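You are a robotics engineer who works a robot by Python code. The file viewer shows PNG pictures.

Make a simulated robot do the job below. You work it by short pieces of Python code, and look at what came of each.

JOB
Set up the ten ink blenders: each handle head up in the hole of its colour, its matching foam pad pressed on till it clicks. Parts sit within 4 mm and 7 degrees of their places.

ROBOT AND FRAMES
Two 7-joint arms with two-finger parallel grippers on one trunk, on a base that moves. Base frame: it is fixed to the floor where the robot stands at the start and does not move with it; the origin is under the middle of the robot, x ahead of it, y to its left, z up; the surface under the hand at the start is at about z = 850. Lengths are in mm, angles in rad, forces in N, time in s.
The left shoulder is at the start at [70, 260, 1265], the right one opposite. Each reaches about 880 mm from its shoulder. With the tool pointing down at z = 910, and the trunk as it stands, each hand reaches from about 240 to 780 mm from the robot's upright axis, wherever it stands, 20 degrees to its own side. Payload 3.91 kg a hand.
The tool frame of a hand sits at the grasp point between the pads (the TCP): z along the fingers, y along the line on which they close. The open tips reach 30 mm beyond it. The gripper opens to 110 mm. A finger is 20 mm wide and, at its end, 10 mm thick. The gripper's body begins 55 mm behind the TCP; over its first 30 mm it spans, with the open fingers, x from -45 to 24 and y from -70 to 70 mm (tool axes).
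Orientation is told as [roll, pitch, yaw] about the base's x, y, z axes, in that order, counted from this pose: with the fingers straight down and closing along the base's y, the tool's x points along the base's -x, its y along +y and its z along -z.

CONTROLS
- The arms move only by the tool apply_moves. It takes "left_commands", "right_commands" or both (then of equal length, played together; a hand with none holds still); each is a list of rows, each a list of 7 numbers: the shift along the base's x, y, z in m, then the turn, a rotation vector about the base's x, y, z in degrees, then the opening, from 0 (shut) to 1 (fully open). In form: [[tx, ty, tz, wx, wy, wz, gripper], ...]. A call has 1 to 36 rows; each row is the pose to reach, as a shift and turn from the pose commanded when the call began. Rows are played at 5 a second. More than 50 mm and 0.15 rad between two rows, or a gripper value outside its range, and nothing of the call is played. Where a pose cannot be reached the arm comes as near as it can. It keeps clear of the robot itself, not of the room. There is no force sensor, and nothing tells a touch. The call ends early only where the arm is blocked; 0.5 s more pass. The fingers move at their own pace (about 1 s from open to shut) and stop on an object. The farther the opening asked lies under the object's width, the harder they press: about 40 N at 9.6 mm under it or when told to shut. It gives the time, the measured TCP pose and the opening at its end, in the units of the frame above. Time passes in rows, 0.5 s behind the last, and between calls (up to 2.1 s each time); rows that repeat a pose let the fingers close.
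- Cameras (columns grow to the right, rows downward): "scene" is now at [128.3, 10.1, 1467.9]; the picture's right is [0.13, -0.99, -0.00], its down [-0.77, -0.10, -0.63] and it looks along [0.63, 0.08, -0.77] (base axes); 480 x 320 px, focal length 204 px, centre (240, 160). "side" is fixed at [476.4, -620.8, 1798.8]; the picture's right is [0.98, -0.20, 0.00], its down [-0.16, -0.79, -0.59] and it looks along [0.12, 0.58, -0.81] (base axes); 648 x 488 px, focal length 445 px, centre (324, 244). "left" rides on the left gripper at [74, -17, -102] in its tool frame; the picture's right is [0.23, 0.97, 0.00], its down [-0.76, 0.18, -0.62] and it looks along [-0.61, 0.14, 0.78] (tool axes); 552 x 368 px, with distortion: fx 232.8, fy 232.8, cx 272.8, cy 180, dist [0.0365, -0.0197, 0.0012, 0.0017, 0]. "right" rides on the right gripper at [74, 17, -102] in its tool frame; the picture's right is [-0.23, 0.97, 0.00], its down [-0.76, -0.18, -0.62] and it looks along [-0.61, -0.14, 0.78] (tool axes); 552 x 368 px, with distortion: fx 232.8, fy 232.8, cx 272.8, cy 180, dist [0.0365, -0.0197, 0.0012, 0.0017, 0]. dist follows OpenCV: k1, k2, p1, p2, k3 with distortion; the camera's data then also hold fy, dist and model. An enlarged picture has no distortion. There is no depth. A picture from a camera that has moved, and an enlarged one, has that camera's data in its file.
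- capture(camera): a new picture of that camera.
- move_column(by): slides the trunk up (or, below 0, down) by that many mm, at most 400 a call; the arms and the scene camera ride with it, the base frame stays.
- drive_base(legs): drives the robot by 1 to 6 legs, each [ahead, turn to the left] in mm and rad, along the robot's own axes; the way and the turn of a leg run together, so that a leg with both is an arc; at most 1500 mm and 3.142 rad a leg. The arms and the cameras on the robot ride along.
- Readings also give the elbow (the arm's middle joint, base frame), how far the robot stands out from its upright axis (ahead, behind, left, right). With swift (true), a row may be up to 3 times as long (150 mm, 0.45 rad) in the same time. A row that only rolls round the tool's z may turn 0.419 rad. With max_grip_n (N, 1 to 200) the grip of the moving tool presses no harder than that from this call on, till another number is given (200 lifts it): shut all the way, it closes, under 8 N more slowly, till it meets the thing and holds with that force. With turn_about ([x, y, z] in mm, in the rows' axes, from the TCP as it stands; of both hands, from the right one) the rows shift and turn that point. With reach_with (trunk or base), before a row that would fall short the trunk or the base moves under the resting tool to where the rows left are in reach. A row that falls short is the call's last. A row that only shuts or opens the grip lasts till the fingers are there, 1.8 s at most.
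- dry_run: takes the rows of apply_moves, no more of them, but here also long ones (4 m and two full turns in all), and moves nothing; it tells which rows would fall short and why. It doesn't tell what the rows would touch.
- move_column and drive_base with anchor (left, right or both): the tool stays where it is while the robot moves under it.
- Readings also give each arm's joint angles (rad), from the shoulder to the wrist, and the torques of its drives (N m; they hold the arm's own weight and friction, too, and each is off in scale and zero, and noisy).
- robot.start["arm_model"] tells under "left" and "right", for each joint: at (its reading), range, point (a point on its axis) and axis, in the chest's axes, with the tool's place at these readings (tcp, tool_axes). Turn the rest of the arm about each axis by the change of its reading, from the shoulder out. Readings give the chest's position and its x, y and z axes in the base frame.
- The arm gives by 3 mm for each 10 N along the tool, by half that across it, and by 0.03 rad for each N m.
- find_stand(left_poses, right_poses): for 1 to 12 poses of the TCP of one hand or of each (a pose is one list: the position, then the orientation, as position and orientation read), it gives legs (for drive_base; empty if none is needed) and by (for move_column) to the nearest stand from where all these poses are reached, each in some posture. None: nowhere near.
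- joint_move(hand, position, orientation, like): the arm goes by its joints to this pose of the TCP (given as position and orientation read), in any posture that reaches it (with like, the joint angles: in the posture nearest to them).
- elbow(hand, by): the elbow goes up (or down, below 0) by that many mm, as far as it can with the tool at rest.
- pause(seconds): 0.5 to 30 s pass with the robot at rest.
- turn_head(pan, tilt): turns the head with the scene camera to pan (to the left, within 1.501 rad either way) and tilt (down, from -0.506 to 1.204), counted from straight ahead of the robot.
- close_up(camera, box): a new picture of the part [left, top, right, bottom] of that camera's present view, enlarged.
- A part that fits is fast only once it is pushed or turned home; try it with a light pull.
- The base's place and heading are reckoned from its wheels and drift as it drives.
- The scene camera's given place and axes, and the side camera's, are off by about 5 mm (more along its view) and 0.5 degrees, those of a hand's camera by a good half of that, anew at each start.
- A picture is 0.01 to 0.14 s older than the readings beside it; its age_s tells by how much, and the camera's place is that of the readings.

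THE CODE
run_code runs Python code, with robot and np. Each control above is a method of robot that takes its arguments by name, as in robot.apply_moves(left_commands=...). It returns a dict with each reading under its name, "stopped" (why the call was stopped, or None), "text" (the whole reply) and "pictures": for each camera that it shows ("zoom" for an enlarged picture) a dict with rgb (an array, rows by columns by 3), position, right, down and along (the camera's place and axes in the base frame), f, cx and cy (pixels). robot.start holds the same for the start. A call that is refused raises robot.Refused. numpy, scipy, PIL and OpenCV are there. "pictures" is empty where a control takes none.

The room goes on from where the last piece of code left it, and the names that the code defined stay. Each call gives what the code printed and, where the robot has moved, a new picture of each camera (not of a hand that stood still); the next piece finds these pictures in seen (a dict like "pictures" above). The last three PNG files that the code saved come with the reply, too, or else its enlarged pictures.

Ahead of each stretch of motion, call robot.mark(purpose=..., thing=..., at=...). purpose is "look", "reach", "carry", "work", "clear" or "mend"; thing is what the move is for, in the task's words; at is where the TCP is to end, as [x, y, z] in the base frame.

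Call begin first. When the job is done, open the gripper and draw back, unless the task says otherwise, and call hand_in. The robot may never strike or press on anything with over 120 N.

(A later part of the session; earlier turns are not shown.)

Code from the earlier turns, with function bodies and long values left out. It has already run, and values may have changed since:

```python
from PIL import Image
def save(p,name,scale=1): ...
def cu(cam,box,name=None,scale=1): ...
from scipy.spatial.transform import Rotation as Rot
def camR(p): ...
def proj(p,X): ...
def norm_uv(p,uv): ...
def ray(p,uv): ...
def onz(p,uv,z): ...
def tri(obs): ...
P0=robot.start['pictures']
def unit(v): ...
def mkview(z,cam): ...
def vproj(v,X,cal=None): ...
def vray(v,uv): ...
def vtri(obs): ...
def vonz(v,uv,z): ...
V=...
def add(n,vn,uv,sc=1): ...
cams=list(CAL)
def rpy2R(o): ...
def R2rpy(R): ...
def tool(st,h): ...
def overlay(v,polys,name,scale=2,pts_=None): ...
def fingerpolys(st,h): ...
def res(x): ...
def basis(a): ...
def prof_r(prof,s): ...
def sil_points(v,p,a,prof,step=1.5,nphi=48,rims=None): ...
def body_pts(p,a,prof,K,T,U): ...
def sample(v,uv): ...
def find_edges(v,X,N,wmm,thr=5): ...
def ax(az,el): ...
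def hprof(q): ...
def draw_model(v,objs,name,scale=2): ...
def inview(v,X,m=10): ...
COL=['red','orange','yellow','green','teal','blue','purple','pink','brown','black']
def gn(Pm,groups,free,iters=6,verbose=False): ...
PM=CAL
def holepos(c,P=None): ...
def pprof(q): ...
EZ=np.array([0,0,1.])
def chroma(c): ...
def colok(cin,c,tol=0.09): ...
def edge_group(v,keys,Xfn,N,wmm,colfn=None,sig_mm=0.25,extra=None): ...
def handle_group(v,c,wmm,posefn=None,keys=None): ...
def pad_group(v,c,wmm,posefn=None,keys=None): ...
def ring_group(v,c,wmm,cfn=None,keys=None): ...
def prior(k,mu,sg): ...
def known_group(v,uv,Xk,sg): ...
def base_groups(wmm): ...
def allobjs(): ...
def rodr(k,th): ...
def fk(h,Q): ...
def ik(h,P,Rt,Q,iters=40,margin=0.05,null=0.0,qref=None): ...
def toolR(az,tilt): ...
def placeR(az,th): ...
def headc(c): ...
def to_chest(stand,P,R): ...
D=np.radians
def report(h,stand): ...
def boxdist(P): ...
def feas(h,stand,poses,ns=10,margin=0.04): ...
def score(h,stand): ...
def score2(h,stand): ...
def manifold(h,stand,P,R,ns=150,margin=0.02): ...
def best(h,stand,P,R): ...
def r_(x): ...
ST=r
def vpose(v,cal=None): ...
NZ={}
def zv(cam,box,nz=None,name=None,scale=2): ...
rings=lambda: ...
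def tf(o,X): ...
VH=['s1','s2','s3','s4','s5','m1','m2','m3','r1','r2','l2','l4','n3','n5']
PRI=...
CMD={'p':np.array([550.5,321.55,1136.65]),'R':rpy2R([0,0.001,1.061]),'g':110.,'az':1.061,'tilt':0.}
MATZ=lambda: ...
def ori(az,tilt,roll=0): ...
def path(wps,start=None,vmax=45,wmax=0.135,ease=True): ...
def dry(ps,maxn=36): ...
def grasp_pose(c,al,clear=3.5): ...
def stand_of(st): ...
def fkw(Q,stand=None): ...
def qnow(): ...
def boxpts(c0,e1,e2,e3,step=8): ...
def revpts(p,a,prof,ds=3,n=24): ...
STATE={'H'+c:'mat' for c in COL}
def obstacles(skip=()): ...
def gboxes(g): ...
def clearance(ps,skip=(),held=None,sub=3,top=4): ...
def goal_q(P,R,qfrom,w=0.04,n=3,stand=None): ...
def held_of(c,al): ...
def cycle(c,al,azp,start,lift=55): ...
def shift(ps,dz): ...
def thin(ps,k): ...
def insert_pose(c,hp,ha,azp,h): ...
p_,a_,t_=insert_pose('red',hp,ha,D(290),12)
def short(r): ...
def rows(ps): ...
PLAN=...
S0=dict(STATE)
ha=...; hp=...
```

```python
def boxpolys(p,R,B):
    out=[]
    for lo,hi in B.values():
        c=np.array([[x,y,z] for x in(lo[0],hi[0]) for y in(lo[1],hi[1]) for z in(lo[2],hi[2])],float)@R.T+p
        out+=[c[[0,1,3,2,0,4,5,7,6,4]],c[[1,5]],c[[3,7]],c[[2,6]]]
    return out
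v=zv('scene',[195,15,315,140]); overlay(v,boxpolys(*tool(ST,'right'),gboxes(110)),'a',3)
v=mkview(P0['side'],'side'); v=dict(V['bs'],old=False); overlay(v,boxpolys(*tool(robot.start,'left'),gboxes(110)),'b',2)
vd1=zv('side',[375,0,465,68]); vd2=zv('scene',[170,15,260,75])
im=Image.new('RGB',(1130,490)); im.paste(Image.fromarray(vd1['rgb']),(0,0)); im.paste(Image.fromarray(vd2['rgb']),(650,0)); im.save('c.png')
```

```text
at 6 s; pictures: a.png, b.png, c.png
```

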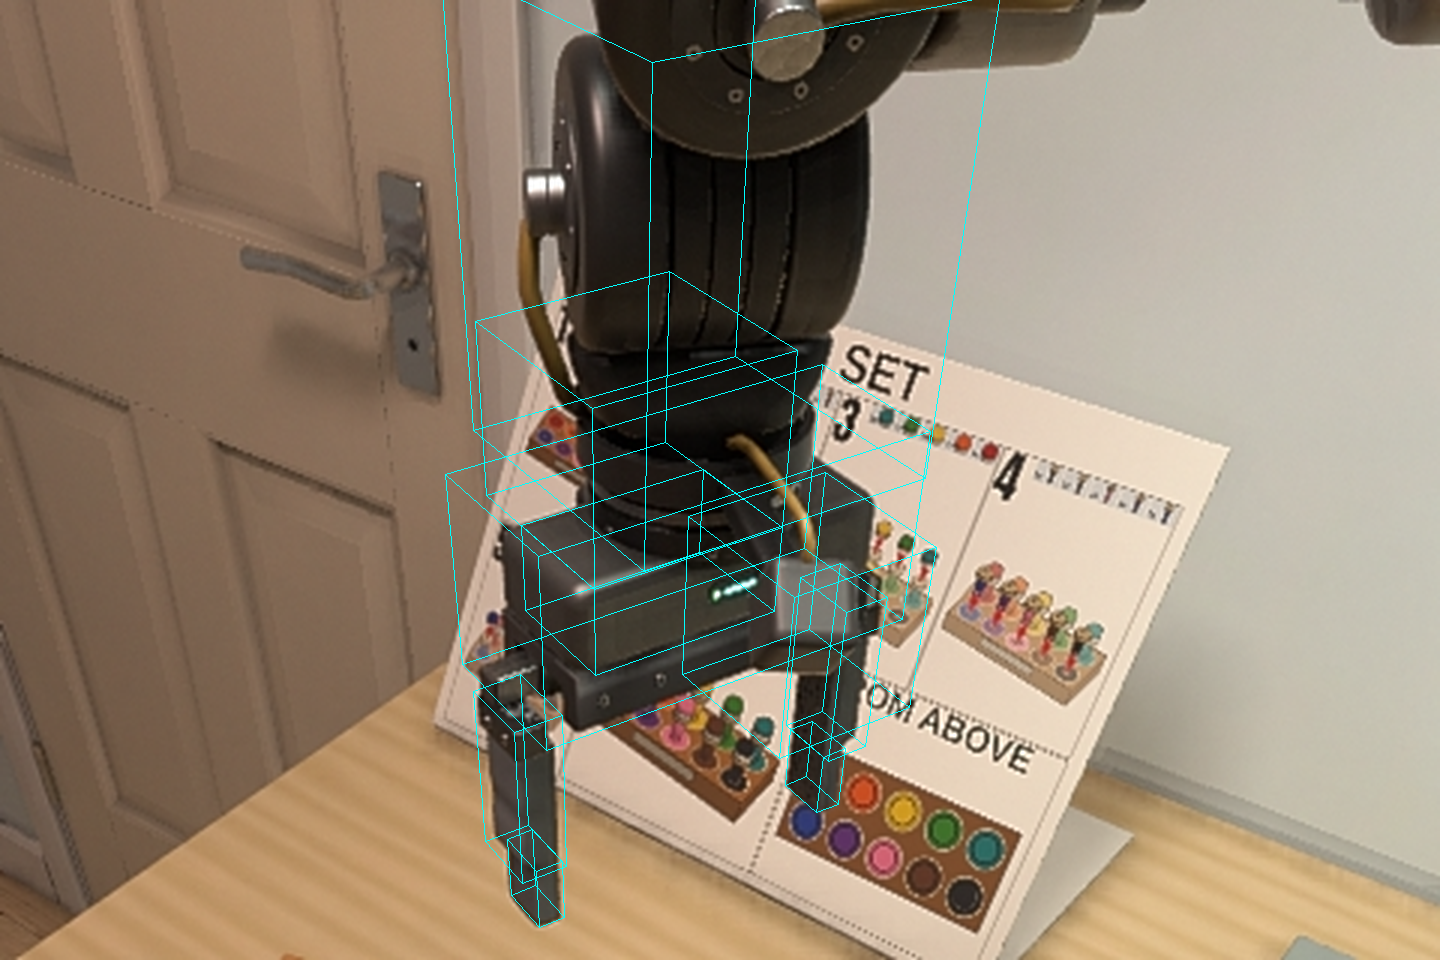

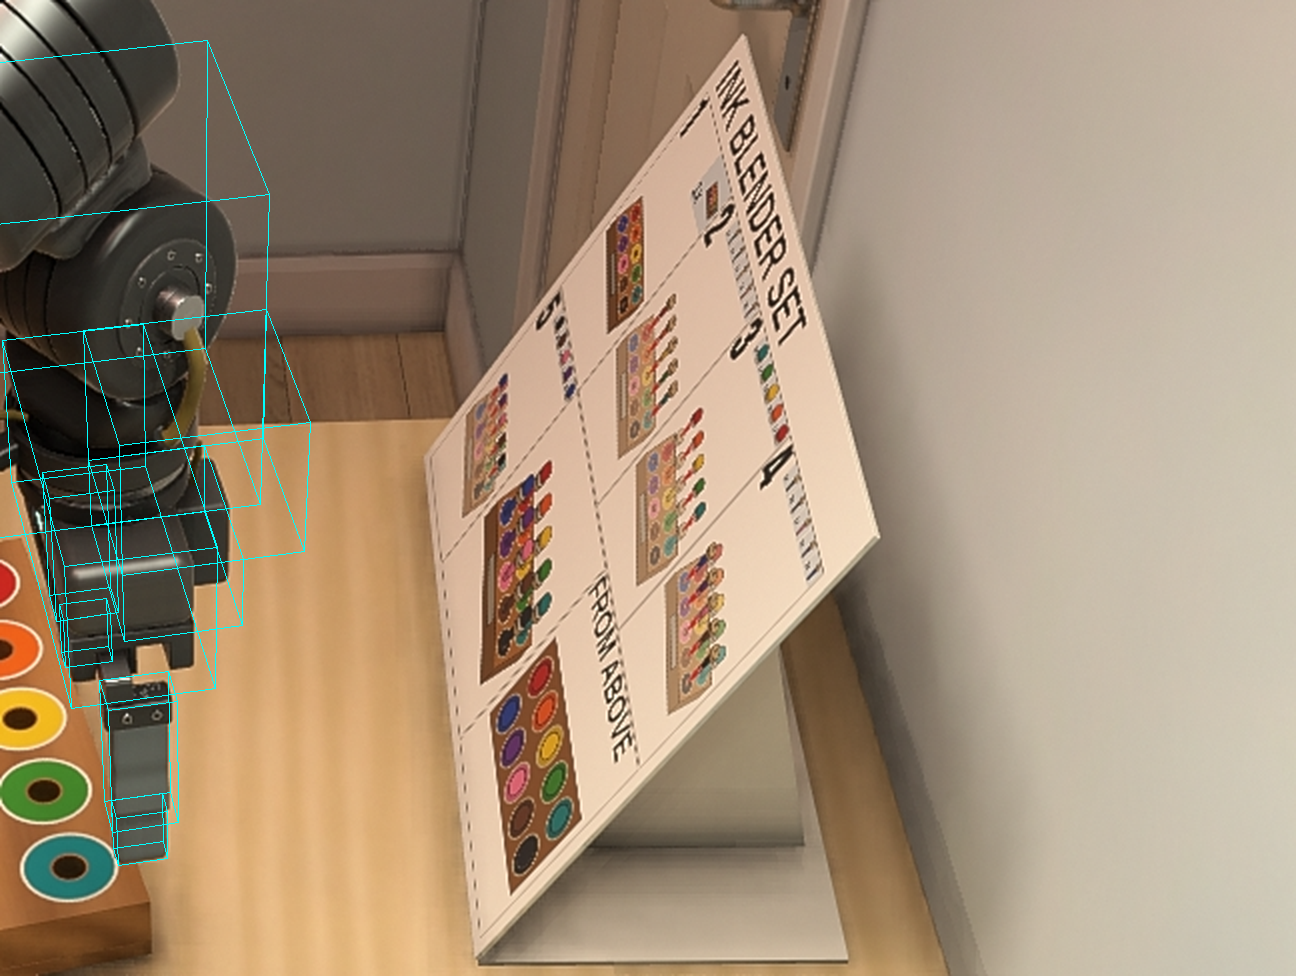

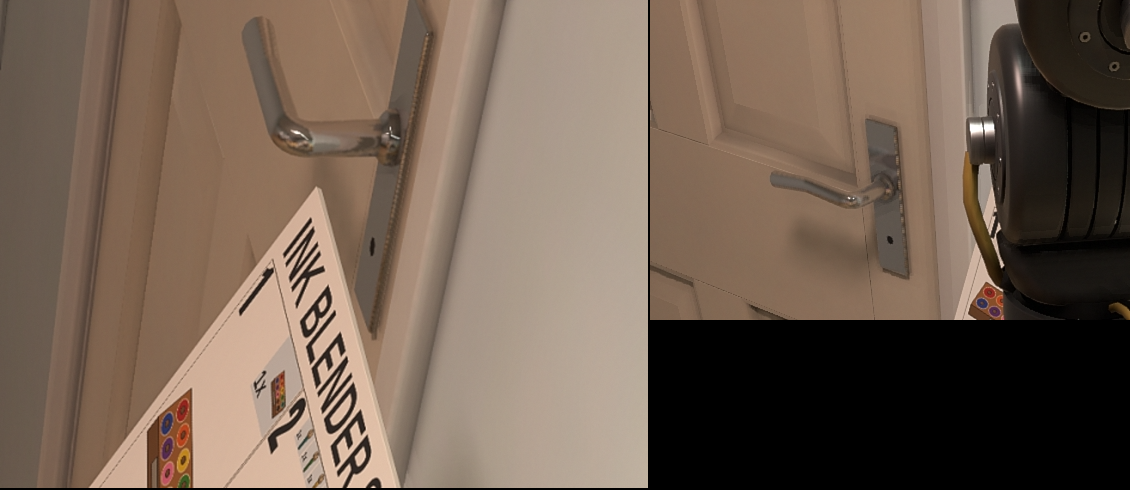

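```python
Xk,e=vtri([(vd1,(373,246)),(vd2,(890-650,240))]); Xo=Rot.from_euler('z',-PM['odo'][2]*1e-3).apply(Xk); print(Xk,e,'wall model x there',895+0.16*(Xo[1]+700),Xo)
def gboxes(g):
    w=g/2; B={}
    for s_,n in((1,'+'),(-1,'-')):
        B['tip'+n]=([-10,min(s_*w,s_*(w+10)),5],[10,max(s_*w,s_*(w+10)),30]); B['fing'+n]=([-13,min(s_*w,s_*(w+17)),-55],[13,max(s_*w,s_*(w+17)),5])
    B['body']=([-26,-64,-105],[26,64,-55]); B['box']=([-47,-35,-118],[0,35,-60]); B['wrist']=([-42,-42,-235],[42,42,-105]); B['cam']=([62,0,-131],[100,38,-92])
    return B
for al in (18,24,28):
    for azp in (215,260,300,315):
        a,b,c_,d,e=cycle('red',D(al),D(azp),CMD); segs=[thin(a,3),b[-1:],thin(c_,3),d[-1:],e[-1:]]
        r=dry(shift(sum(segs,[]),50)); m=best('right',(47.4,45,1.0625,1316),d[-1]['p'],d[-1]['R'])
        print(al,azp,np.cumsum([len(s_) for s_ in segs]),short(r)[:80],clearance(c_[-1:]+d+e,skip=['Hred'],sub=0,top=1),round(m[0],2),m[1])
```

```text
[1136.384  847.603  963.71 ] [0.286 0.286] wall model x there 1139.5716337410665 [1150.333  828.573  963.71 ]
18 215 [ 7  8 17 18 19]  row 11, 12, 13, 14, 15, 16, 17, 18, 19 (row 11: joint 5, 7 at its end; short by [(24.8, ('cam', 'holder'), 2)] 0.62 [ 0.941  0.356 -1.662  1.373  0.83  -1.382  1.104]
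18 260 [ 7  8 17 18 19] OK every row is in reach [(0.0, ('cam', 'holder'), 2)] 0.96 [ 0.967  0.719 -1.581  1.55   0.176 -0.519  1.299]
18 300 [ 7  8 17 18 19] OK every row is in reach [(0.0, ('cam', 'holder'), 2)] 1.07 [ 1.053  0.687 -1.492  1.101 -0.239  0.48   1.018]
18 315 [ 7  8 18 19 20] OK every row is in reach [(29.3, ('cam', 'holder'), 2)] 0.73 [ 1.192  0.545 -1.826  0.764 -0.079  0.929  1.093]
24 215 [ 7  8 17 18 19]  row 7, 8, 11, 12, 13, 14, 15, 16, 17, 18, 19 (row 7: joint 3 at its end; short  [(29.3, ('tip+', 'holder'), 2)] 0.64 [ 0.822  0.336 -1.38   1.397  0.821 -1.351  0.874]
24 260 [ 7  8 17 18 19]  row 7, 8 (row 7: joint 3 at its end; short by 25.0 mm and 0.052 rad; another po [(14.2, ('cam', 'holder'), 2)] 0.96 [ 0.564  0.557 -0.716  1.557 -0.316 -0.613  0.922]
24 300 [ 7  8 17 18 19]  row 7, 8 (row 7: joint 3 at its end; short by 25.0 mm and 0.052 rad; another po [(14.2, ('cam', 'holder'), 2)] 1.08 [ 1.099  0.686 -1.486  1.129 -0.372  0.398  1.004]
24 315 [ 7  8 18 19 20]  row 7, 8 (row 7: joint 3 at its end; short by 25.0 mm and 0.052 rad; another po [(29.3, ('tip+', 'holder'), 2)] 0.78 [ 1.233  0.552 -1.763  0.813 -0.338  0.832  0.94 ]
28 215 [ 7  8 17 18 19]  row 7, 8, 12, 13, 14, 15, 16, 17, 18, 19 (row 7: joint 3 at its end; short by 5 [(29.4, ('tip+', 'holder'), 2)] 0.66 [ 0.761  0.308 -1.215  1.407  0.797 -1.351  0.752]
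28 260 [ 7  8 17 18 19]  row 7, 8 (row 7: joint 3 at its end; short by 53.0 mm and 0.105 rad; another po [(24.8, ('cam', 'holder'), 2)] 0.96 [ 0.615  0.563 -0.731  1.551 -0.429 -0.661  1.013]
28 300 [ 7  8 17 18 19]  row 7, 8 (row 7: joint 3 at its end; short by 53.0 mm and 0.105 rad; another po [(24.8, ('cam', 'holder'), 2)] 1.03 [ 1.143  0.68  -1.517  1.142 -0.432  0.354  1.021]
28 315 [ 7  8 18 19 20]  row 7, 8, 9 (row 7: joint 3 at its end; short by 53.0 mm and 0.105 rad; another [(29.4, ('tip+', 'holder'), 2)] 0.8 [ 1.263  0.548 -1.755  0.836 -0.441  0.772  0.898]
at 6 s; pictures: scene, side
```

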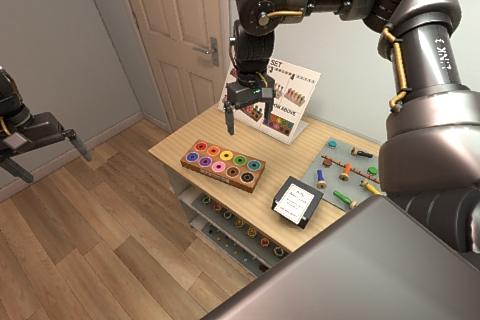

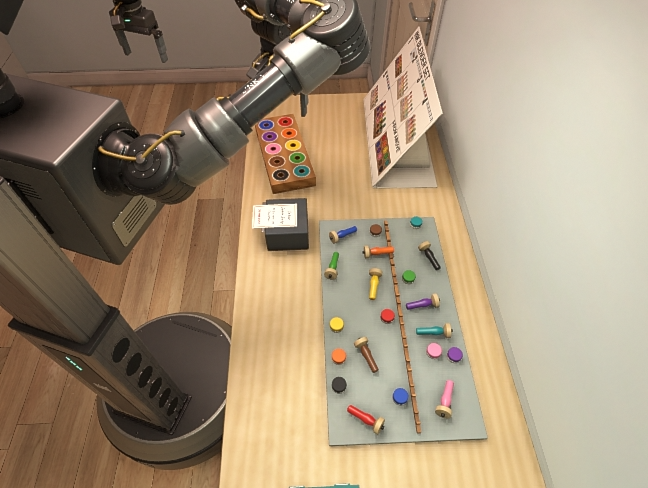

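```python
LOG=[]
def report_(r):
    p,R=tool(r,'right'); e=p-CMD['p']; w=Rot.from_matrix(R@CMD['R'].T).as_rotvec()*1000
    LOG.append(dict(cmd=dict(CMD),p=p,R=R,q=np.array(r['right_joint angles']),tau=np.array(r['right_joint torques']),chest=r['chest position']))
    print('t',r['time_s'],'stopped',r['stopped'],'| p',p.round(1),'err',e.round(1),w.round(0),'grip',r['right_grip_width'],'| q',np.round(r['right_joint angles'],2),'elbow',np.round(r['right_elbow']),'chest',r['chest position'][2])
    return e
def go(ps,check=True,**kw):
    global ST
    assert len(ps)<=36,len(ps)
    if check:
        d_=dry(ps)
        if 'fall short' in d_['text']: raise RuntimeError(d_['text'])
    r=robot.apply_moves(right_commands=rows(ps),**kw); ST=r
    CMD.update({k:ps[-1][k] for k in('p','R','g','az','tilt')})
    report_(r)
    if r['stopped'] or 'short' in r['text']: print(r['text'])
    return r
_obst=obstacles
def obstacles(skip=()):
    O=_obst(skip); O['wall']=O['wall']+[8,0,0]; return O
robot.mark(purpose='reach',thing='red handle',at=[float(x) for x in grasp_pose('red',D(18))[0]])
ST=robot.move_column(by=50); CMD['p']=CMD['p']+[0,0,50]; report_(ST)
al=D(18); a,b,c_,d,e=cycle('red',al,D(315),CMD)
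print(len(a),clearance(a))
r=go(a)
```

```text
t 6.9 stopped None | p [ 551.1  321.6 1184.4] err [ 0.6  0.1 -2.2] [-1.  0.  0.] grip 110.2 | q [ 2.1   0.73 -1.9   1.94 -1.46  0.38  2.74] elbow [ 637.  100. 1458.] chest 1314.9
21 [(23.5, ('tip-', 'Hred'), 19), (33.6, ('tip+', 'Hred'), 20), (38.2, ('tip-', 'Hbrown'), 15), (40.0, ('tip+', 'Pblue'), 19)]
t 11.7 stopped None | p [ 652.6 -423.5  944.2] err [ 1.1  0.4 -1.8] [2. 2. 3.] grip 46.4 | q [ 1.49  2.04 -2.44  0.85 -1.1   0.81  2.22] elbow [ 537. -326. 1304.] chest 1315.4
at 12 s; pictures: scene, right, left, side
```

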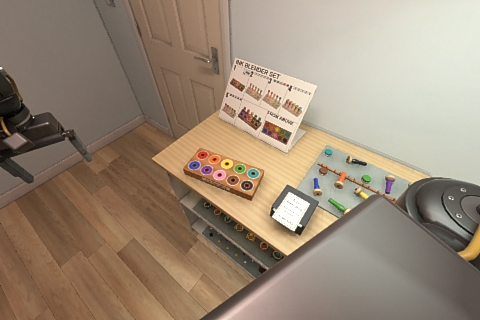

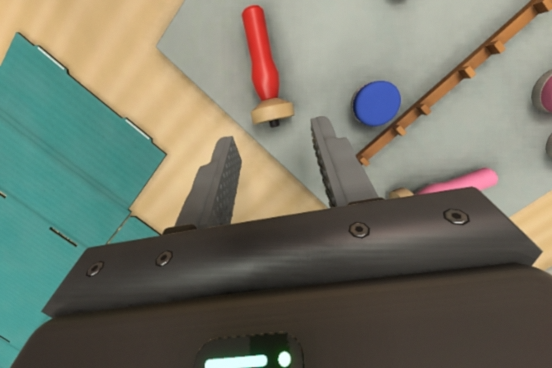

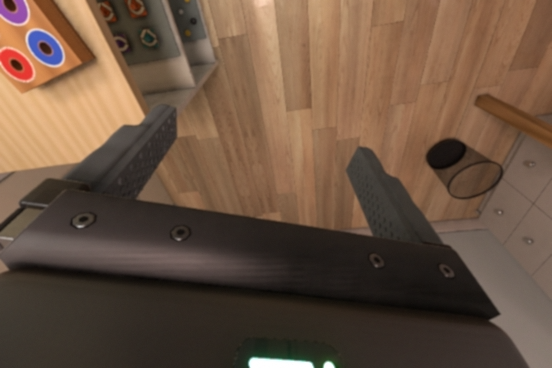

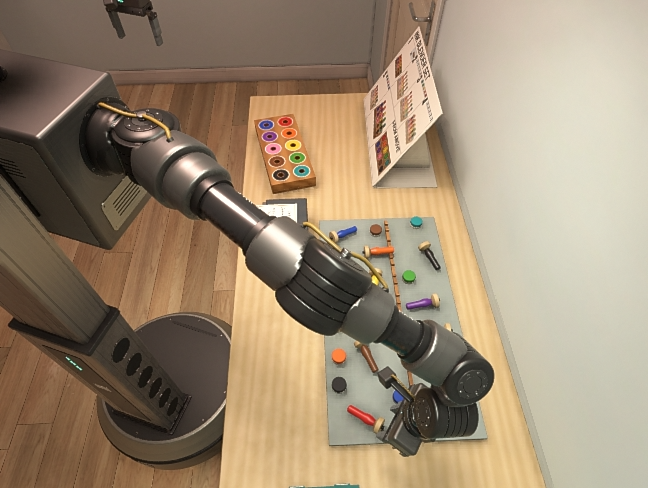

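```python
CMD['p']=CMD['p']+[0.8,0.3,-1.9]
def boxaround(cam,X,pad=8,pic=None,aspect=1.5,minw=92):
    v=mkview(pic or seen[cam],cam)
    if cam=='side': v['old']=True
    uv=vproj(v,X); lo=uv.min(0)-pad; hi=uv.max(0)+pad; c=(lo+hi)/2; h_,w_=v['rgb'].shape[:2]; aspect=w_/h_
    w=max(hi[0]-lo[0],(hi[1]-lo[1])*aspect,w_/6); w=min(w,w_); h=w/aspect
    c=np.clip(c,[w/2,h/2],[w_-w/2,h_-h/2]); return [max(0,c[0]-w/2),max(0,c[1]-h/2),min(w_,c[0]+w/2),min(h_,c[1]+h/2)]
V['a1']=zv('right',[190,0,410,140],'nz2'); V['a2']=zv('right',[380,60,552,200],'nz2'); vf=zv('right',[190,100,400,240],'nz2')
draw_model(V['a1'],allobjs(),'a')
VH+=['a1','a2']
for wmm in (2.5,1.5,1.0):
    G=base_groups(wmm); sd=gn(PM,G+PRI+list(NZ.values()),list(PM),3)
for k in cams+['odo','B','BQ','PQ','HQ','Hred','nz2']: print(k,PM[k],sd[k])
draw_model(V['a1'],allobjs(),'b'); overlay(vf,fingerpolys(ST,'right'),'c');
```

```text
scene [ 5.533 -3.468 -3.359 -2.803 -0.537  6.968] [0.65  0.634 0.741 1.03  1.085 1.142]
side [ -2.298   2.393 -10.647   1.984   1.323   2.549] [0.95  0.91  0.933 0.681 0.864 1.016]
left [ 2.582  1.675  6.264 -1.484 -0.145  3.34 ] [0.429 0.477 0.758 1.791 1.505 1.614]
right [-1.491  1.148  5.172  3.989  3.903 -0.037] [0.347 0.429 0.664 1.252 1.098 1.044]
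odo [ 0.127 -0.244 17.103] [0.516 0.698 1.071]
B [553.422 430.807 889.645   0.073] [0.58  0.536 0.741 0.001]
BQ [58.001 61.92  22.922 25.   ] [0.054 0.055 0.023 2.   ]
PQ [874.414  15.768   7.971   0.049] [0.758 0.032 0.129 0.054]
HQ [ 7.663 32.738 44.238 10.213 60.269  6.21  66.379 16.319 75.308  3.739 80.69  52.976  8.792] [0.028 0.229 0.195 0.061 0.185 0.153 0.114 0.039 0.105 0.149 0.146 0.245 0.095]
Hred [ 583.586 -360.225  866.034   -0.748    0.122] [0.487 0.476 0.845 0.002 0.007]
nz2 [-0.052  0.062 -0.143 -0.154 -0.042  0.536] [0.379 0.36  0.324 1.135 1.103 0.957]
at 12 s; pictures: a.png, b.png, c.png
```

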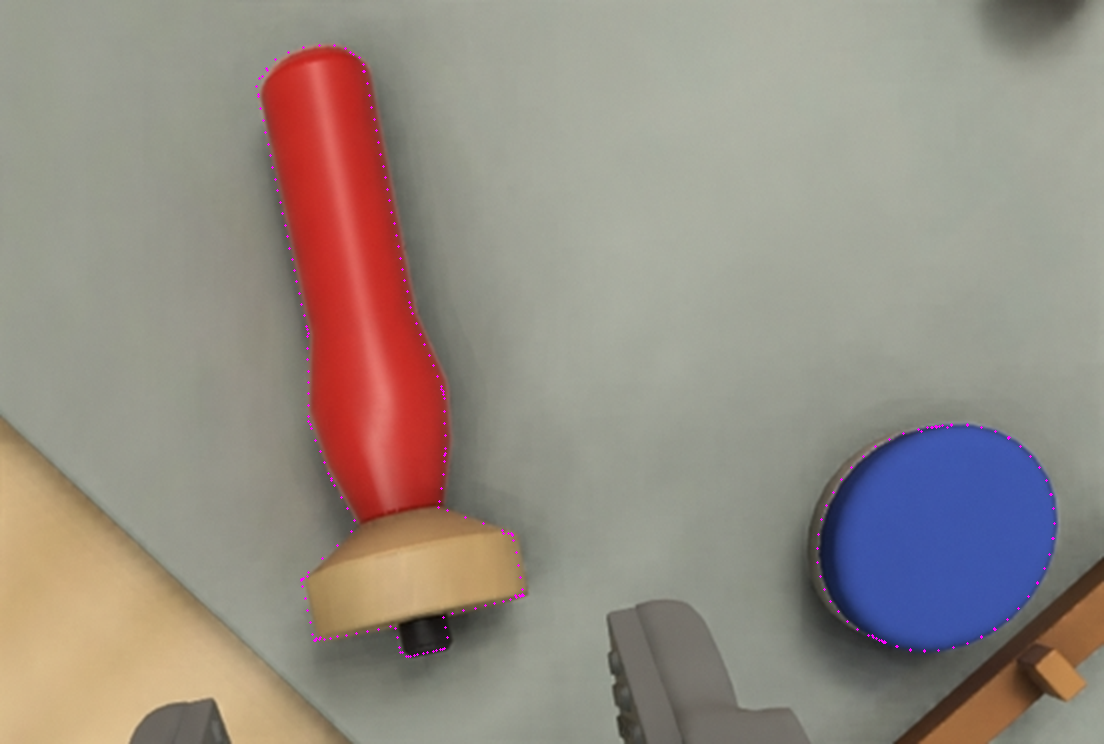

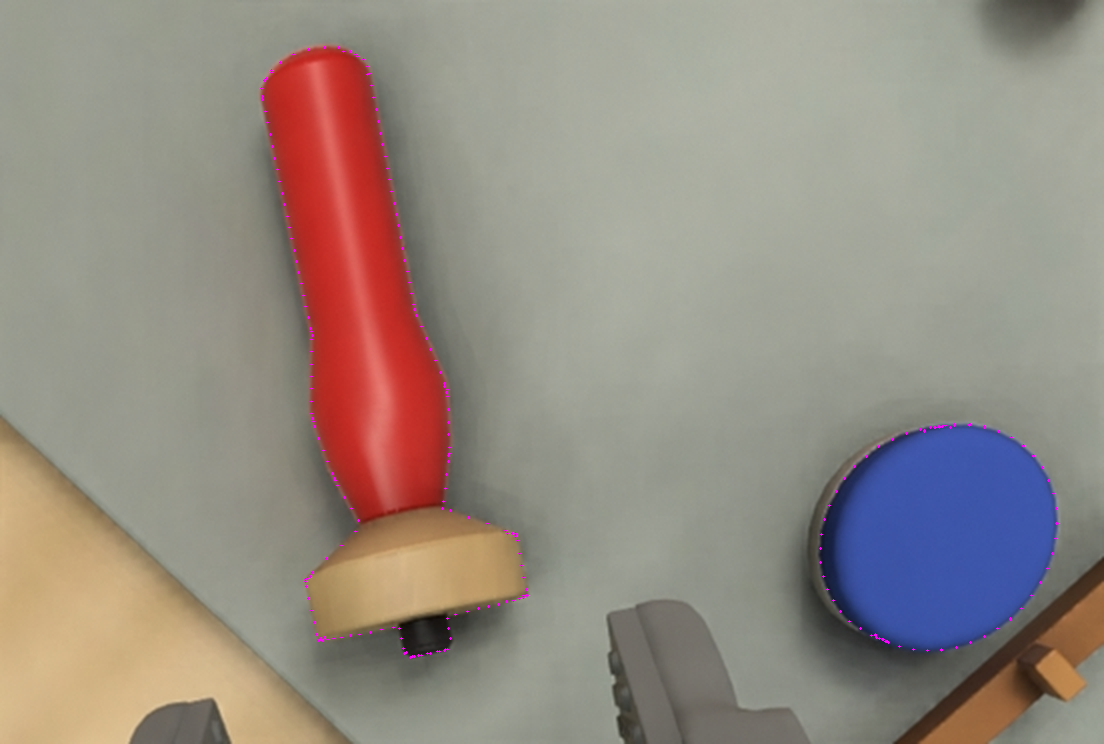

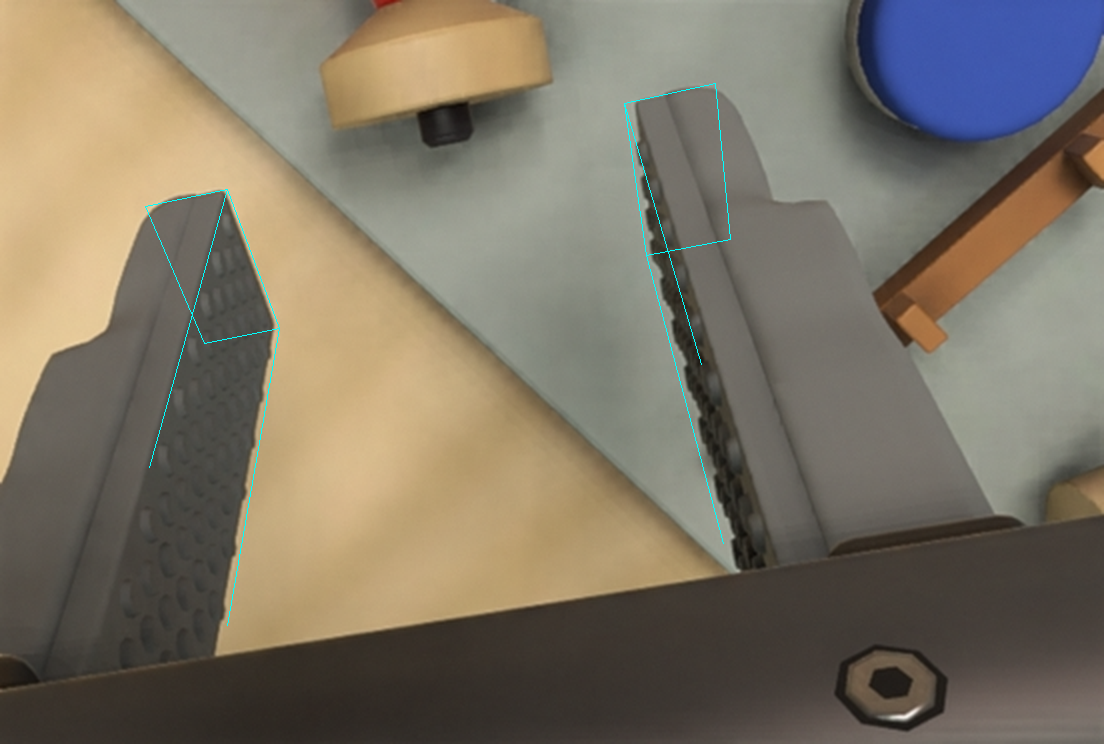

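```python
def griprow(q,g): return [dict(q,g=float(g))]
al=D(18); pg,az,zc=grasp_pose('red',al); b=path([(pg,az,al,46,18)]); print(len(b),clearance(b,skip=['Hred']))
r=go(b+[b[-1]]+griprow(b[-1],22))
v=zv('right',[170,0,420,200],name='a')
```

```text
3 [(3.5, ('tip+', 'mat'), 2), (3.5, ('tip-', 'mat'), 2), (24.3, ('fing+', 'Pblue'), 2), (26.3, ('fing+', 'mat'), 2)]
t 13.4 stopped None | p [ 637.8 -410.9  892.2] err [-1.7  1.2 -1.3] [1. 3. 2.] grip 30.7 | q [ 1.67  2.07 -2.56  0.88 -1.04  0.71  2.27] elbow [ 526. -328. 1272.] chest 1315.4
at 13 s; pictures: scene, right, side, a.png
```

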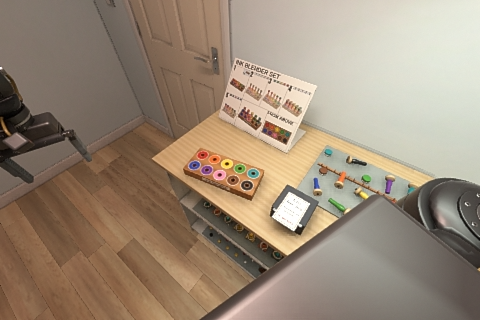

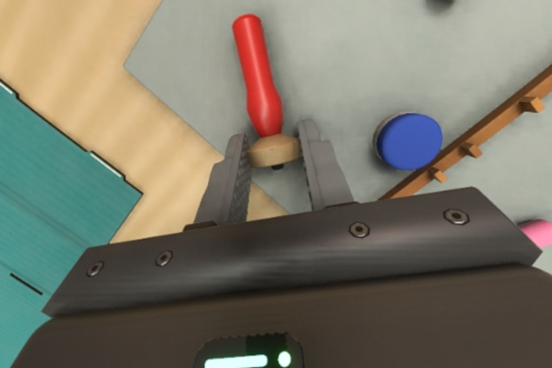

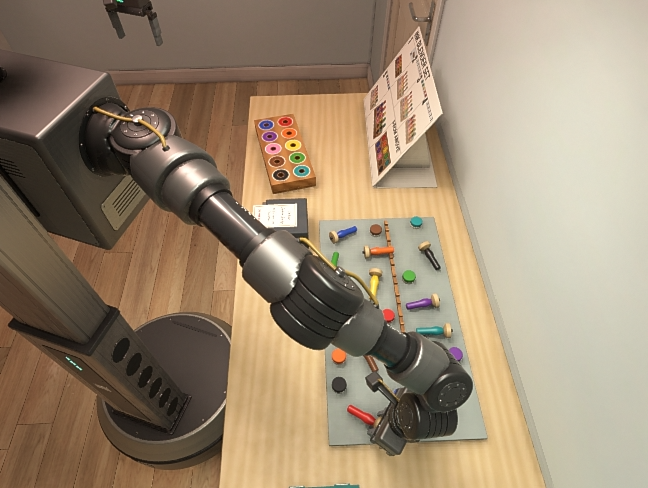

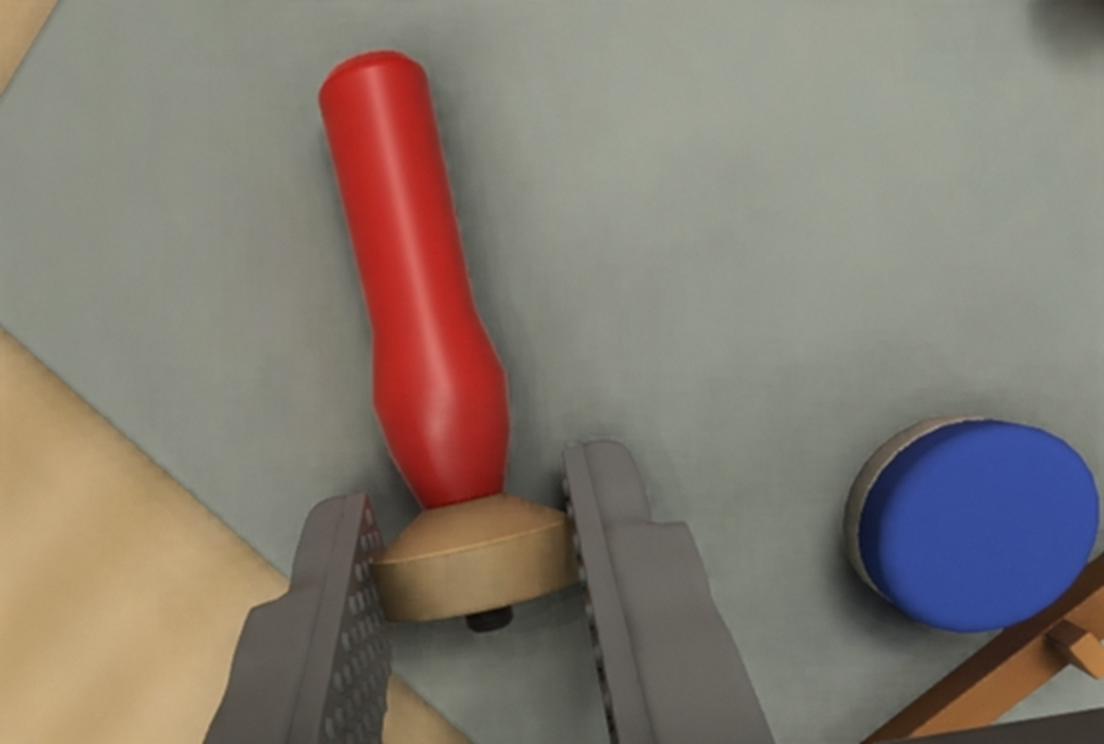

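```python
CT=[]
def addCT(st,pic):
    p,R=tool(st,'right'); CT.append(np.r_[R.T@(pic['position']-p),Rot.from_matrix(R.T@camR(pic)).as_rotvec()])
CT+=[np.array([73.284,17.773,-102.127,-0.478,-0.604,1.725]),np.array([73.466,16.897,-102.353,-0.481,-0.602,1.723])]
addCT(ST,seen['right']); print(np.array(CT))
NOMR=np.array([[-0.2279,0.9737,0.0],[-0.7618,-0.1783,-0.6228],[-0.6064,-0.1419,0.7824]]).T; U_,_,Vt_=np.linalg.svd(NOMR); NOMR=U_@Vt_; NOMP=np.array([73.8,17.2,-102.3])
print(Rot.from_matrix(NOMR).as_rotvec())
def intool(v):
    w=dict(v); w['R0']=NOMR; w['p0']=NOMP; w.pop('nz',None); w['keys']=[]; w['old']=False; return w
def axis2(a0,d):
    e1,e2=basis(a0); return unit(a0+d[0]*e1+d[1]*e2)
def fit_held(c,views,p0,a0,sp=2.0,sa=0.05,ws=(3,2,1.2,0.8,0.8),extra=(),free=()):
    PM['T']=np.r_[p0,0,0].astype(float); pf=lambda P:(P['T'][:3],axis2(a0,P['T'][3:]))
    pr=prior('T',PM['T'].copy(),[sp,sp,sp,sa,sa])
    for w in ws:
        G=[g for g in (handle_group(v,c,w,pf,['T']) for v in views) if g]; sd=gn(PM,G+[pr]+list(extra),['T']+list(free),3)
    r_=np.concatenate([g[1](PM) for g in G]); p,a=pf(PM)
    return p.copy(),a,sd['T'],(len(r_),round(float(np.median(np.abs(r_))),3))
hp0,ha0=held_of('red',al); vt=intool(v)
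hp,ha,sd,q=fit_held('red',[vt],hp0,ha0); print(hp0,ha0,'\n',hp,ha,sd,q,'head centre',hp+70.7*ha)
draw_model(vt,[(hp,ha,hprof(PM['HQ']))],'a')
def upright(hp,ha,azp):
    """tool attitude with the held axis exactly upright; returns R, az, tilt"""
    th=-np.arctan2(-ha[0],-ha[2]); R=toolR(azp-np.pi,th); a=R@ha; w=np.cross(a,EZ); R=Rot.from_rotvec(w).as_matrix()@R; return R,azp-np.pi,th
def fix_end(ps,R,n=6):
    w=Rot.from_matrix(R@ps[-1]['R'].T).as_rotvec(); n=min(n,len(ps))
    for i in range(n): q=ps[len(ps)-n+i]; q['R']=Rot.from_rotvec(w*(i+1)/n).as_matrix()@q['R']
    return ps
def carry_path(c,hp,ha,azp,via=((700,150,1005),),lift=55,h=12,drop=25,uu=None,g=22):
    R,azi,ti=upright(hp,ha,azp); pi_=holepos(c)+[0,0,h]-R@hp; s0=CMD; P_=[s0['p']+[0,0,lift]]+[np.array(x,float) for x in via]+[pi_+[0,0,drop]]
    L=np.r_[0,np.cumsum(np.linalg.norm(np.diff(np.array(P_)[:,:2],axis=0),axis=1))]; U=L/L[-1] if uu is None else [0,*uu,1]
    W=[(p,s0['az']+(azi-s0['az'])*u,s0['tilt']+(ti-s0['tilt'])*u,g) for p,u in zip(P_,U)]+[(pi_,azi,ti,g,25)]
    return fix_end(path(W),R)
STATE['Hred']='held'
cp=carry_path('red',hp,ha,D(315),via=((720,130,1000),)); print(len(cp),clearance(cp,held=(hp,ha,hprof(PM['HQ'])),top=6),short(dry(cp)))
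```

```text
[[  73.284   17.773 -102.127   -0.478   -0.604    1.725]
 [  73.466   16.897 -102.353   -0.481   -0.602    1.723]
 [  72.715   18.459 -104.58    -0.478   -0.601    1.725]]
[-0.478 -0.602  1.724]
[64.095  0.    49.744] [-0.907  0.    -0.422] 
 [62.448 -1.242 50.168] [-0.901  0.014 -0.433] [0.17  0.128 0.34  0.003 0.012] (102, 0.051) head centre [-1.282 -0.285 19.573]
29 [(10.9, ('tip+', 'mat'), 0), (10.9, ('tip-', 'mat'), 0), (12.0, ('held', 'holder'), 28), (32.9, ('held', 'Pblack'), 0), (33.8, ('fing+', 'mat'), 0), (33.8, ('fing-', 'mat'), 0)] OK every row is in reach
at 13 s; pictures: scene, side, a.png
```

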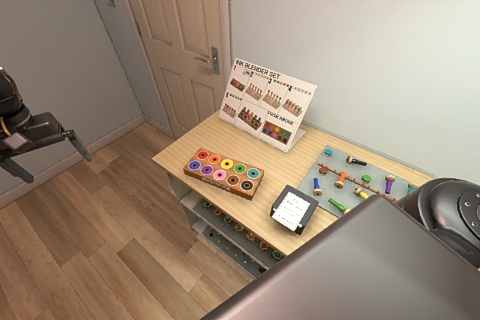

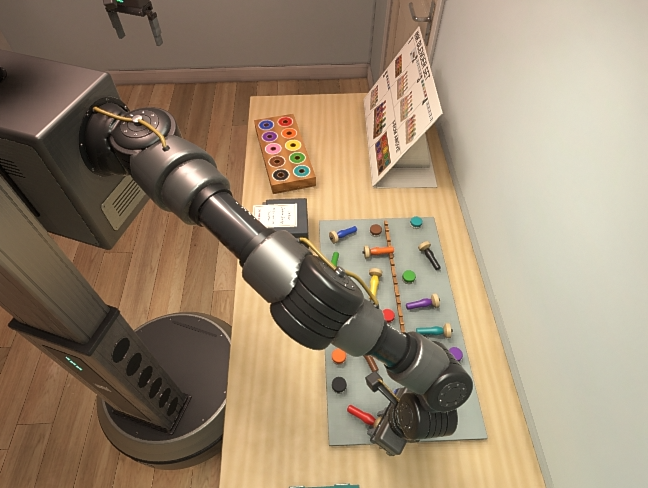

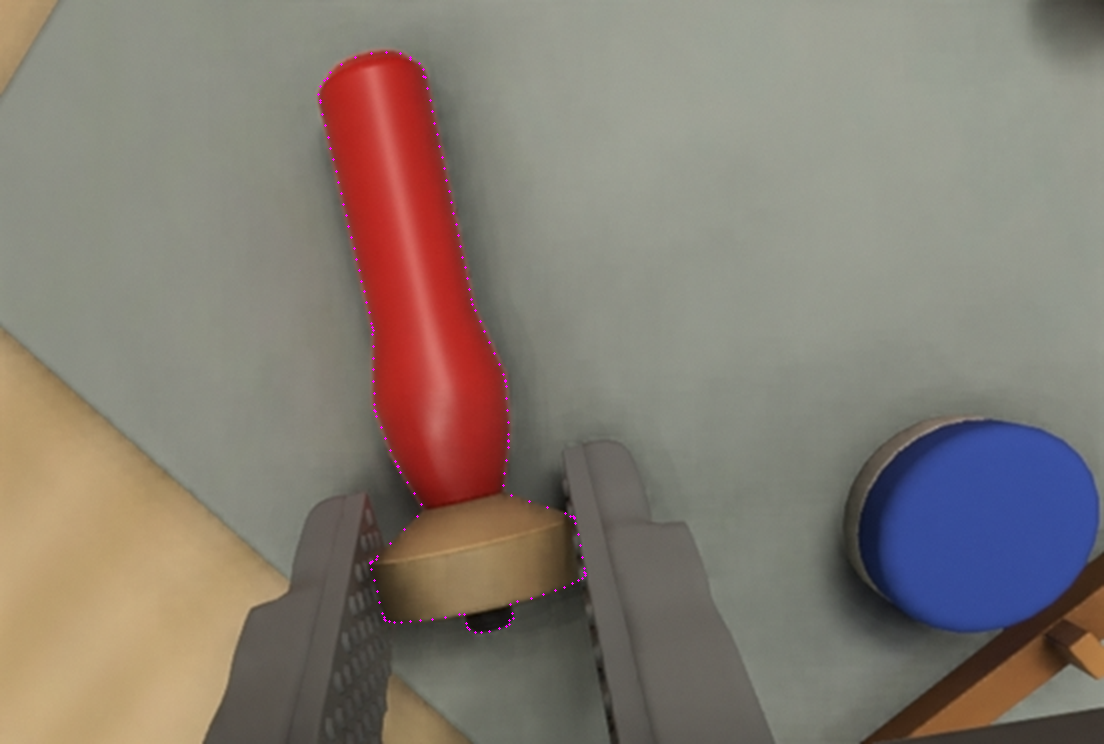

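```python
robot.mark(purpose='carry',thing='red handle',at=[float(x) for x in cp[-1]['p']-[0,0,40]])
r=go(cp)
```

```text
t 19.8 stopped None | p [590.  534.7 982.3] err [ 1.5 -1.1  2.6] [ 3. -0. -1.] grip 30.7 | q [ 1.25  0.61 -1.72  0.91 -0.29  0.85  1.  ] elbow [ 627.  158. 1210.] chest 1318.5
at 20 s; pictures: scene, right, side
```

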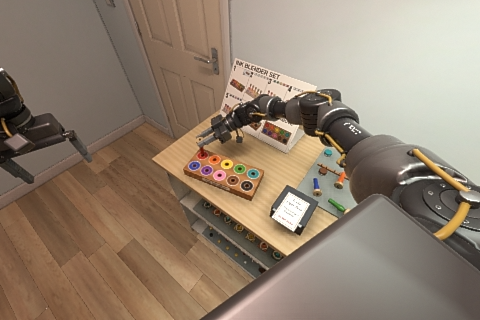

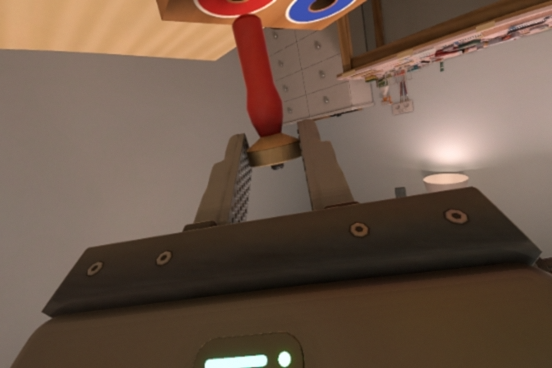

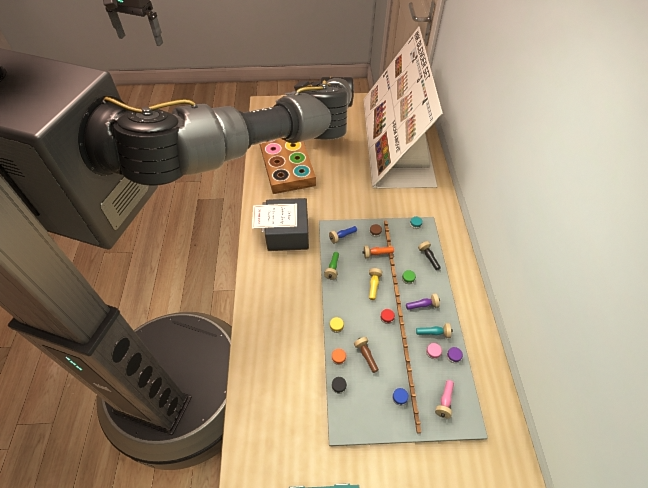

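```python
addCT(ST,seen['right'])
NID=[10]
def newnz(sgm):
    NID[0]+=1; k='nz%d'%NID[0]; PM[k]=np.zeros(6); NZ[k]=prior(k,np.zeros(6),sgm); return k
def view_nz(cam,box,nz):
    v=zv(cam,box); v['nz']=nz; v['keys']=v.get('keys',[])+[nz]; return v
def montage(ims,name,W=1500):
    h=min(620,max(i.height for i in ims)); ims=[i.resize((int(i.width*h/i.height),h),Image.LANCZOS) for i in ims]
    im=Image.new('RGB',(sum(i.width for i in ims),h)); x=0
    for i in ims: im.paste(i,(x,0)); x+=i.width
    im.save(name+'.png')
def draw2(v,objs,polys,scale=2,crop=None):
    P=[]
    for p,a,prof in objs:
        if inview(v,p+a*(prof[-1,0]+prof[0,0])/2,-80):
            K,T,U,N=sil_points(v,p,a,prof); P.append(vproj(v,body_pts(p,a,prof,K,T,U)))
    polys=[x for x in polys if inview(v,x.mean(0),-200)]
    P+=[vproj(v,x[::2]) for x in polys]
    return overlay(v,[],None,scale,np.vstack(P) if P else None)
def look_insert(c,hp,ha,use_scene=True,show=True,ws=(3,2,1.2,0.8,0.8)):
    p,R=tool(ST,'right'); k1=newnz([0.8,0.8,0.8,2,2,2]); k2=newnz([0.8,0.8,0.8,2,2,2])
    vh=[view_nz('right',[150,0,400,180],k1)]; vr=[view_nz('right',[130,0,410,100],k1)]
    tipw=p+R@hp; vs=[]
    if use_scene:
        vs=[view_nz('scene',boxaround('scene',np.array([tipw+[0,0,85],tipw-[0,0,30],holepos(c)+[0,0,0]]),pad=10),k2)]
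    v0=vh[0]
    def campose_tool(P):
        Rw,pw=vpose(v0,P); Rt,pt=vpose(intool(v0),P); Rr=Rw@Rt.T; return pw-Rr@pt,Rr
    def pf(P):
        pt,Rt=campose_tool(P); return pt+Rt@P['T'][:3],Rt@axis2(ha,P['T'][3:])
    PM['T']=np.r_[hp,0,0.]; pr=prior('T',PM['T'].copy(),[1,1,1,0.02,0.02])
    for w in ws:
        G=[ring_group(v,k,min(w,1.5) if w<2 else w) for v in vr+vs for k in COL]+[handle_group(v,c,w,pf,['T',k1]) for v in vs]+[handle_group(intool(v0),c,min(w,1.5),lambda P:(P['T'][:3],axis2(ha,P['T'][3:])),['T'])]
        G=[g for g in G if g]; sd=gn(PM,G+[pr,NZ[k1],NZ[k2]],['T',k1,k2],3)
    tip,a=pf(PM); hp2,ha2=PM['T'][:3].copy(),axis2(ha,PM['T'][3:]); pt,Rt=campose_tool(PM)
    print('tip-hole',(tip-holepos(c)).round(2),'lean deg',np.degrees(a[:2]).round(2),'| in hand moved',(hp2-hp).round(2),np.degrees(PM['T'][3:]).round(1),'| tool by vision - cmd',(pt-CMD['p']).round(2),'nz',PM[k1].round(1),PM[k2].round(1),'groups',[(len(g[1](PM)),round(float(np.median(np.abs(g[1](PM)))),2)) for g in G[-2:]])
    if show:
        ob=[(tip,a,hprof(PM['HQ']))]; montage([draw2(v,ob,rings()) for v in vh+vs],'a')
    return dict(tip=tip,a=a,hp=hp2,ha=ha2,pt=pt,Rt=Rt,vh=vh,vr=vr,vs=vs)
L=look_insert('red',hp,ha)
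```

```text
tip-hole [ 1.61 -0.69 13.77] lean deg [ 0.46 -0.45] | in hand moved [0.28 0.15 0.1 ] [-0.1  0.5] | tool by vision - cmd [ 1.74 -0.79  2.02] nz [-1.9  0.1 -2.2  0.7 -0.1  0.1] [ 0.1 -0.   0.   0.4  0.8  0.2] groups [(96, 0.22), (97, 0.07)]
at 20 s; pictures: a.png
```

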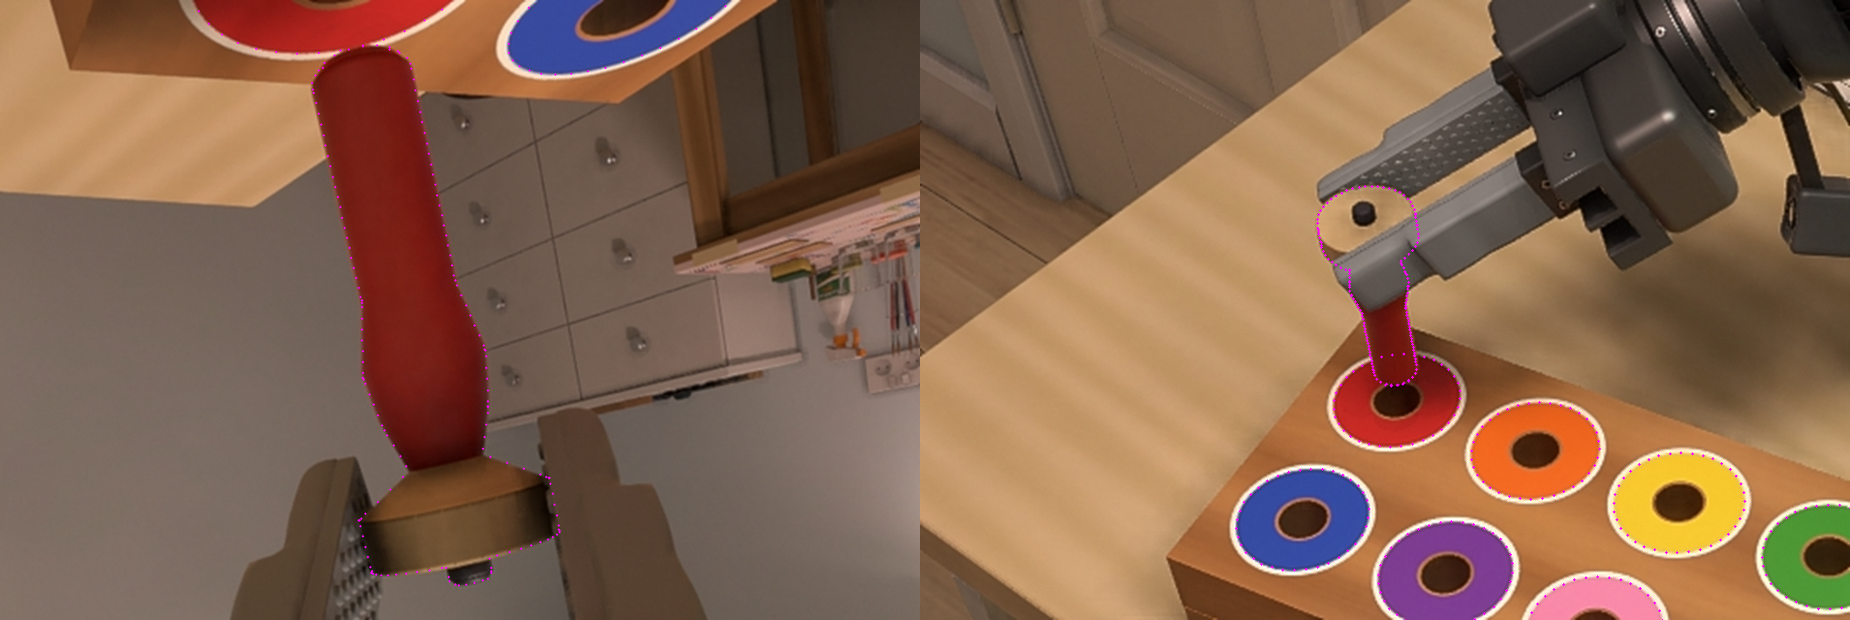

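```python
def pose_moved(dp,dw=None,about=None,g=None,base=None):
    b=base or CMD; Rw=Rot.from_rotvec(np.zeros(3) if dw is None else dw).as_matrix(); about=b['p'] if about is None else about
    return dict(p=about+Rw@(b['p']-about)+dp,R=Rw@b['R'],g=b['g'] if g is None else float(g),az=b['az'],tilt=b['tilt'])
def centre_down(c,L,h):
    e=L['tip']-holepos(c); return pose_moved(np.array([-e[0],-e[1],h-e[2]]),np.cross(L['a'],EZ),about=CMD['p']+CMD['R']@L['hp'])
hp,ha=L['hp'],L['ha']
r=go([centre_down('red',L,3)])
seen=dict(seen); seen.update(r['pictures']); print(list(r['pictures']))
L=look_insert('red',hp,ha)
```

```text
t 20.5 stopped None | p [587.3 538.1 970.8] err [1.  1.  1.7] [ 4.  3. -5.] grip 30.7 | q [ 1.24  0.59 -1.73  0.87 -0.29  0.86  1.  ] elbow [ 623.  160. 1204.] chest 1316.2
[]
tip-hole [0.19 0.6  3.06] lean deg [ 0.29 -0.03] | in hand moved [0.12 0.01 0.17] [-0. -0.] | tool by vision - cmd [ 2.42 -0.31  2.18] nz [-0.2  0.  -1.9 -0.8  1.4  1.7] [ 0.  -0.   0.1  0.3  0.6  0.3] groups [(99, 0.33), (90, 0.08)]
at 21 s; pictures: scene, right, side, a.png
```

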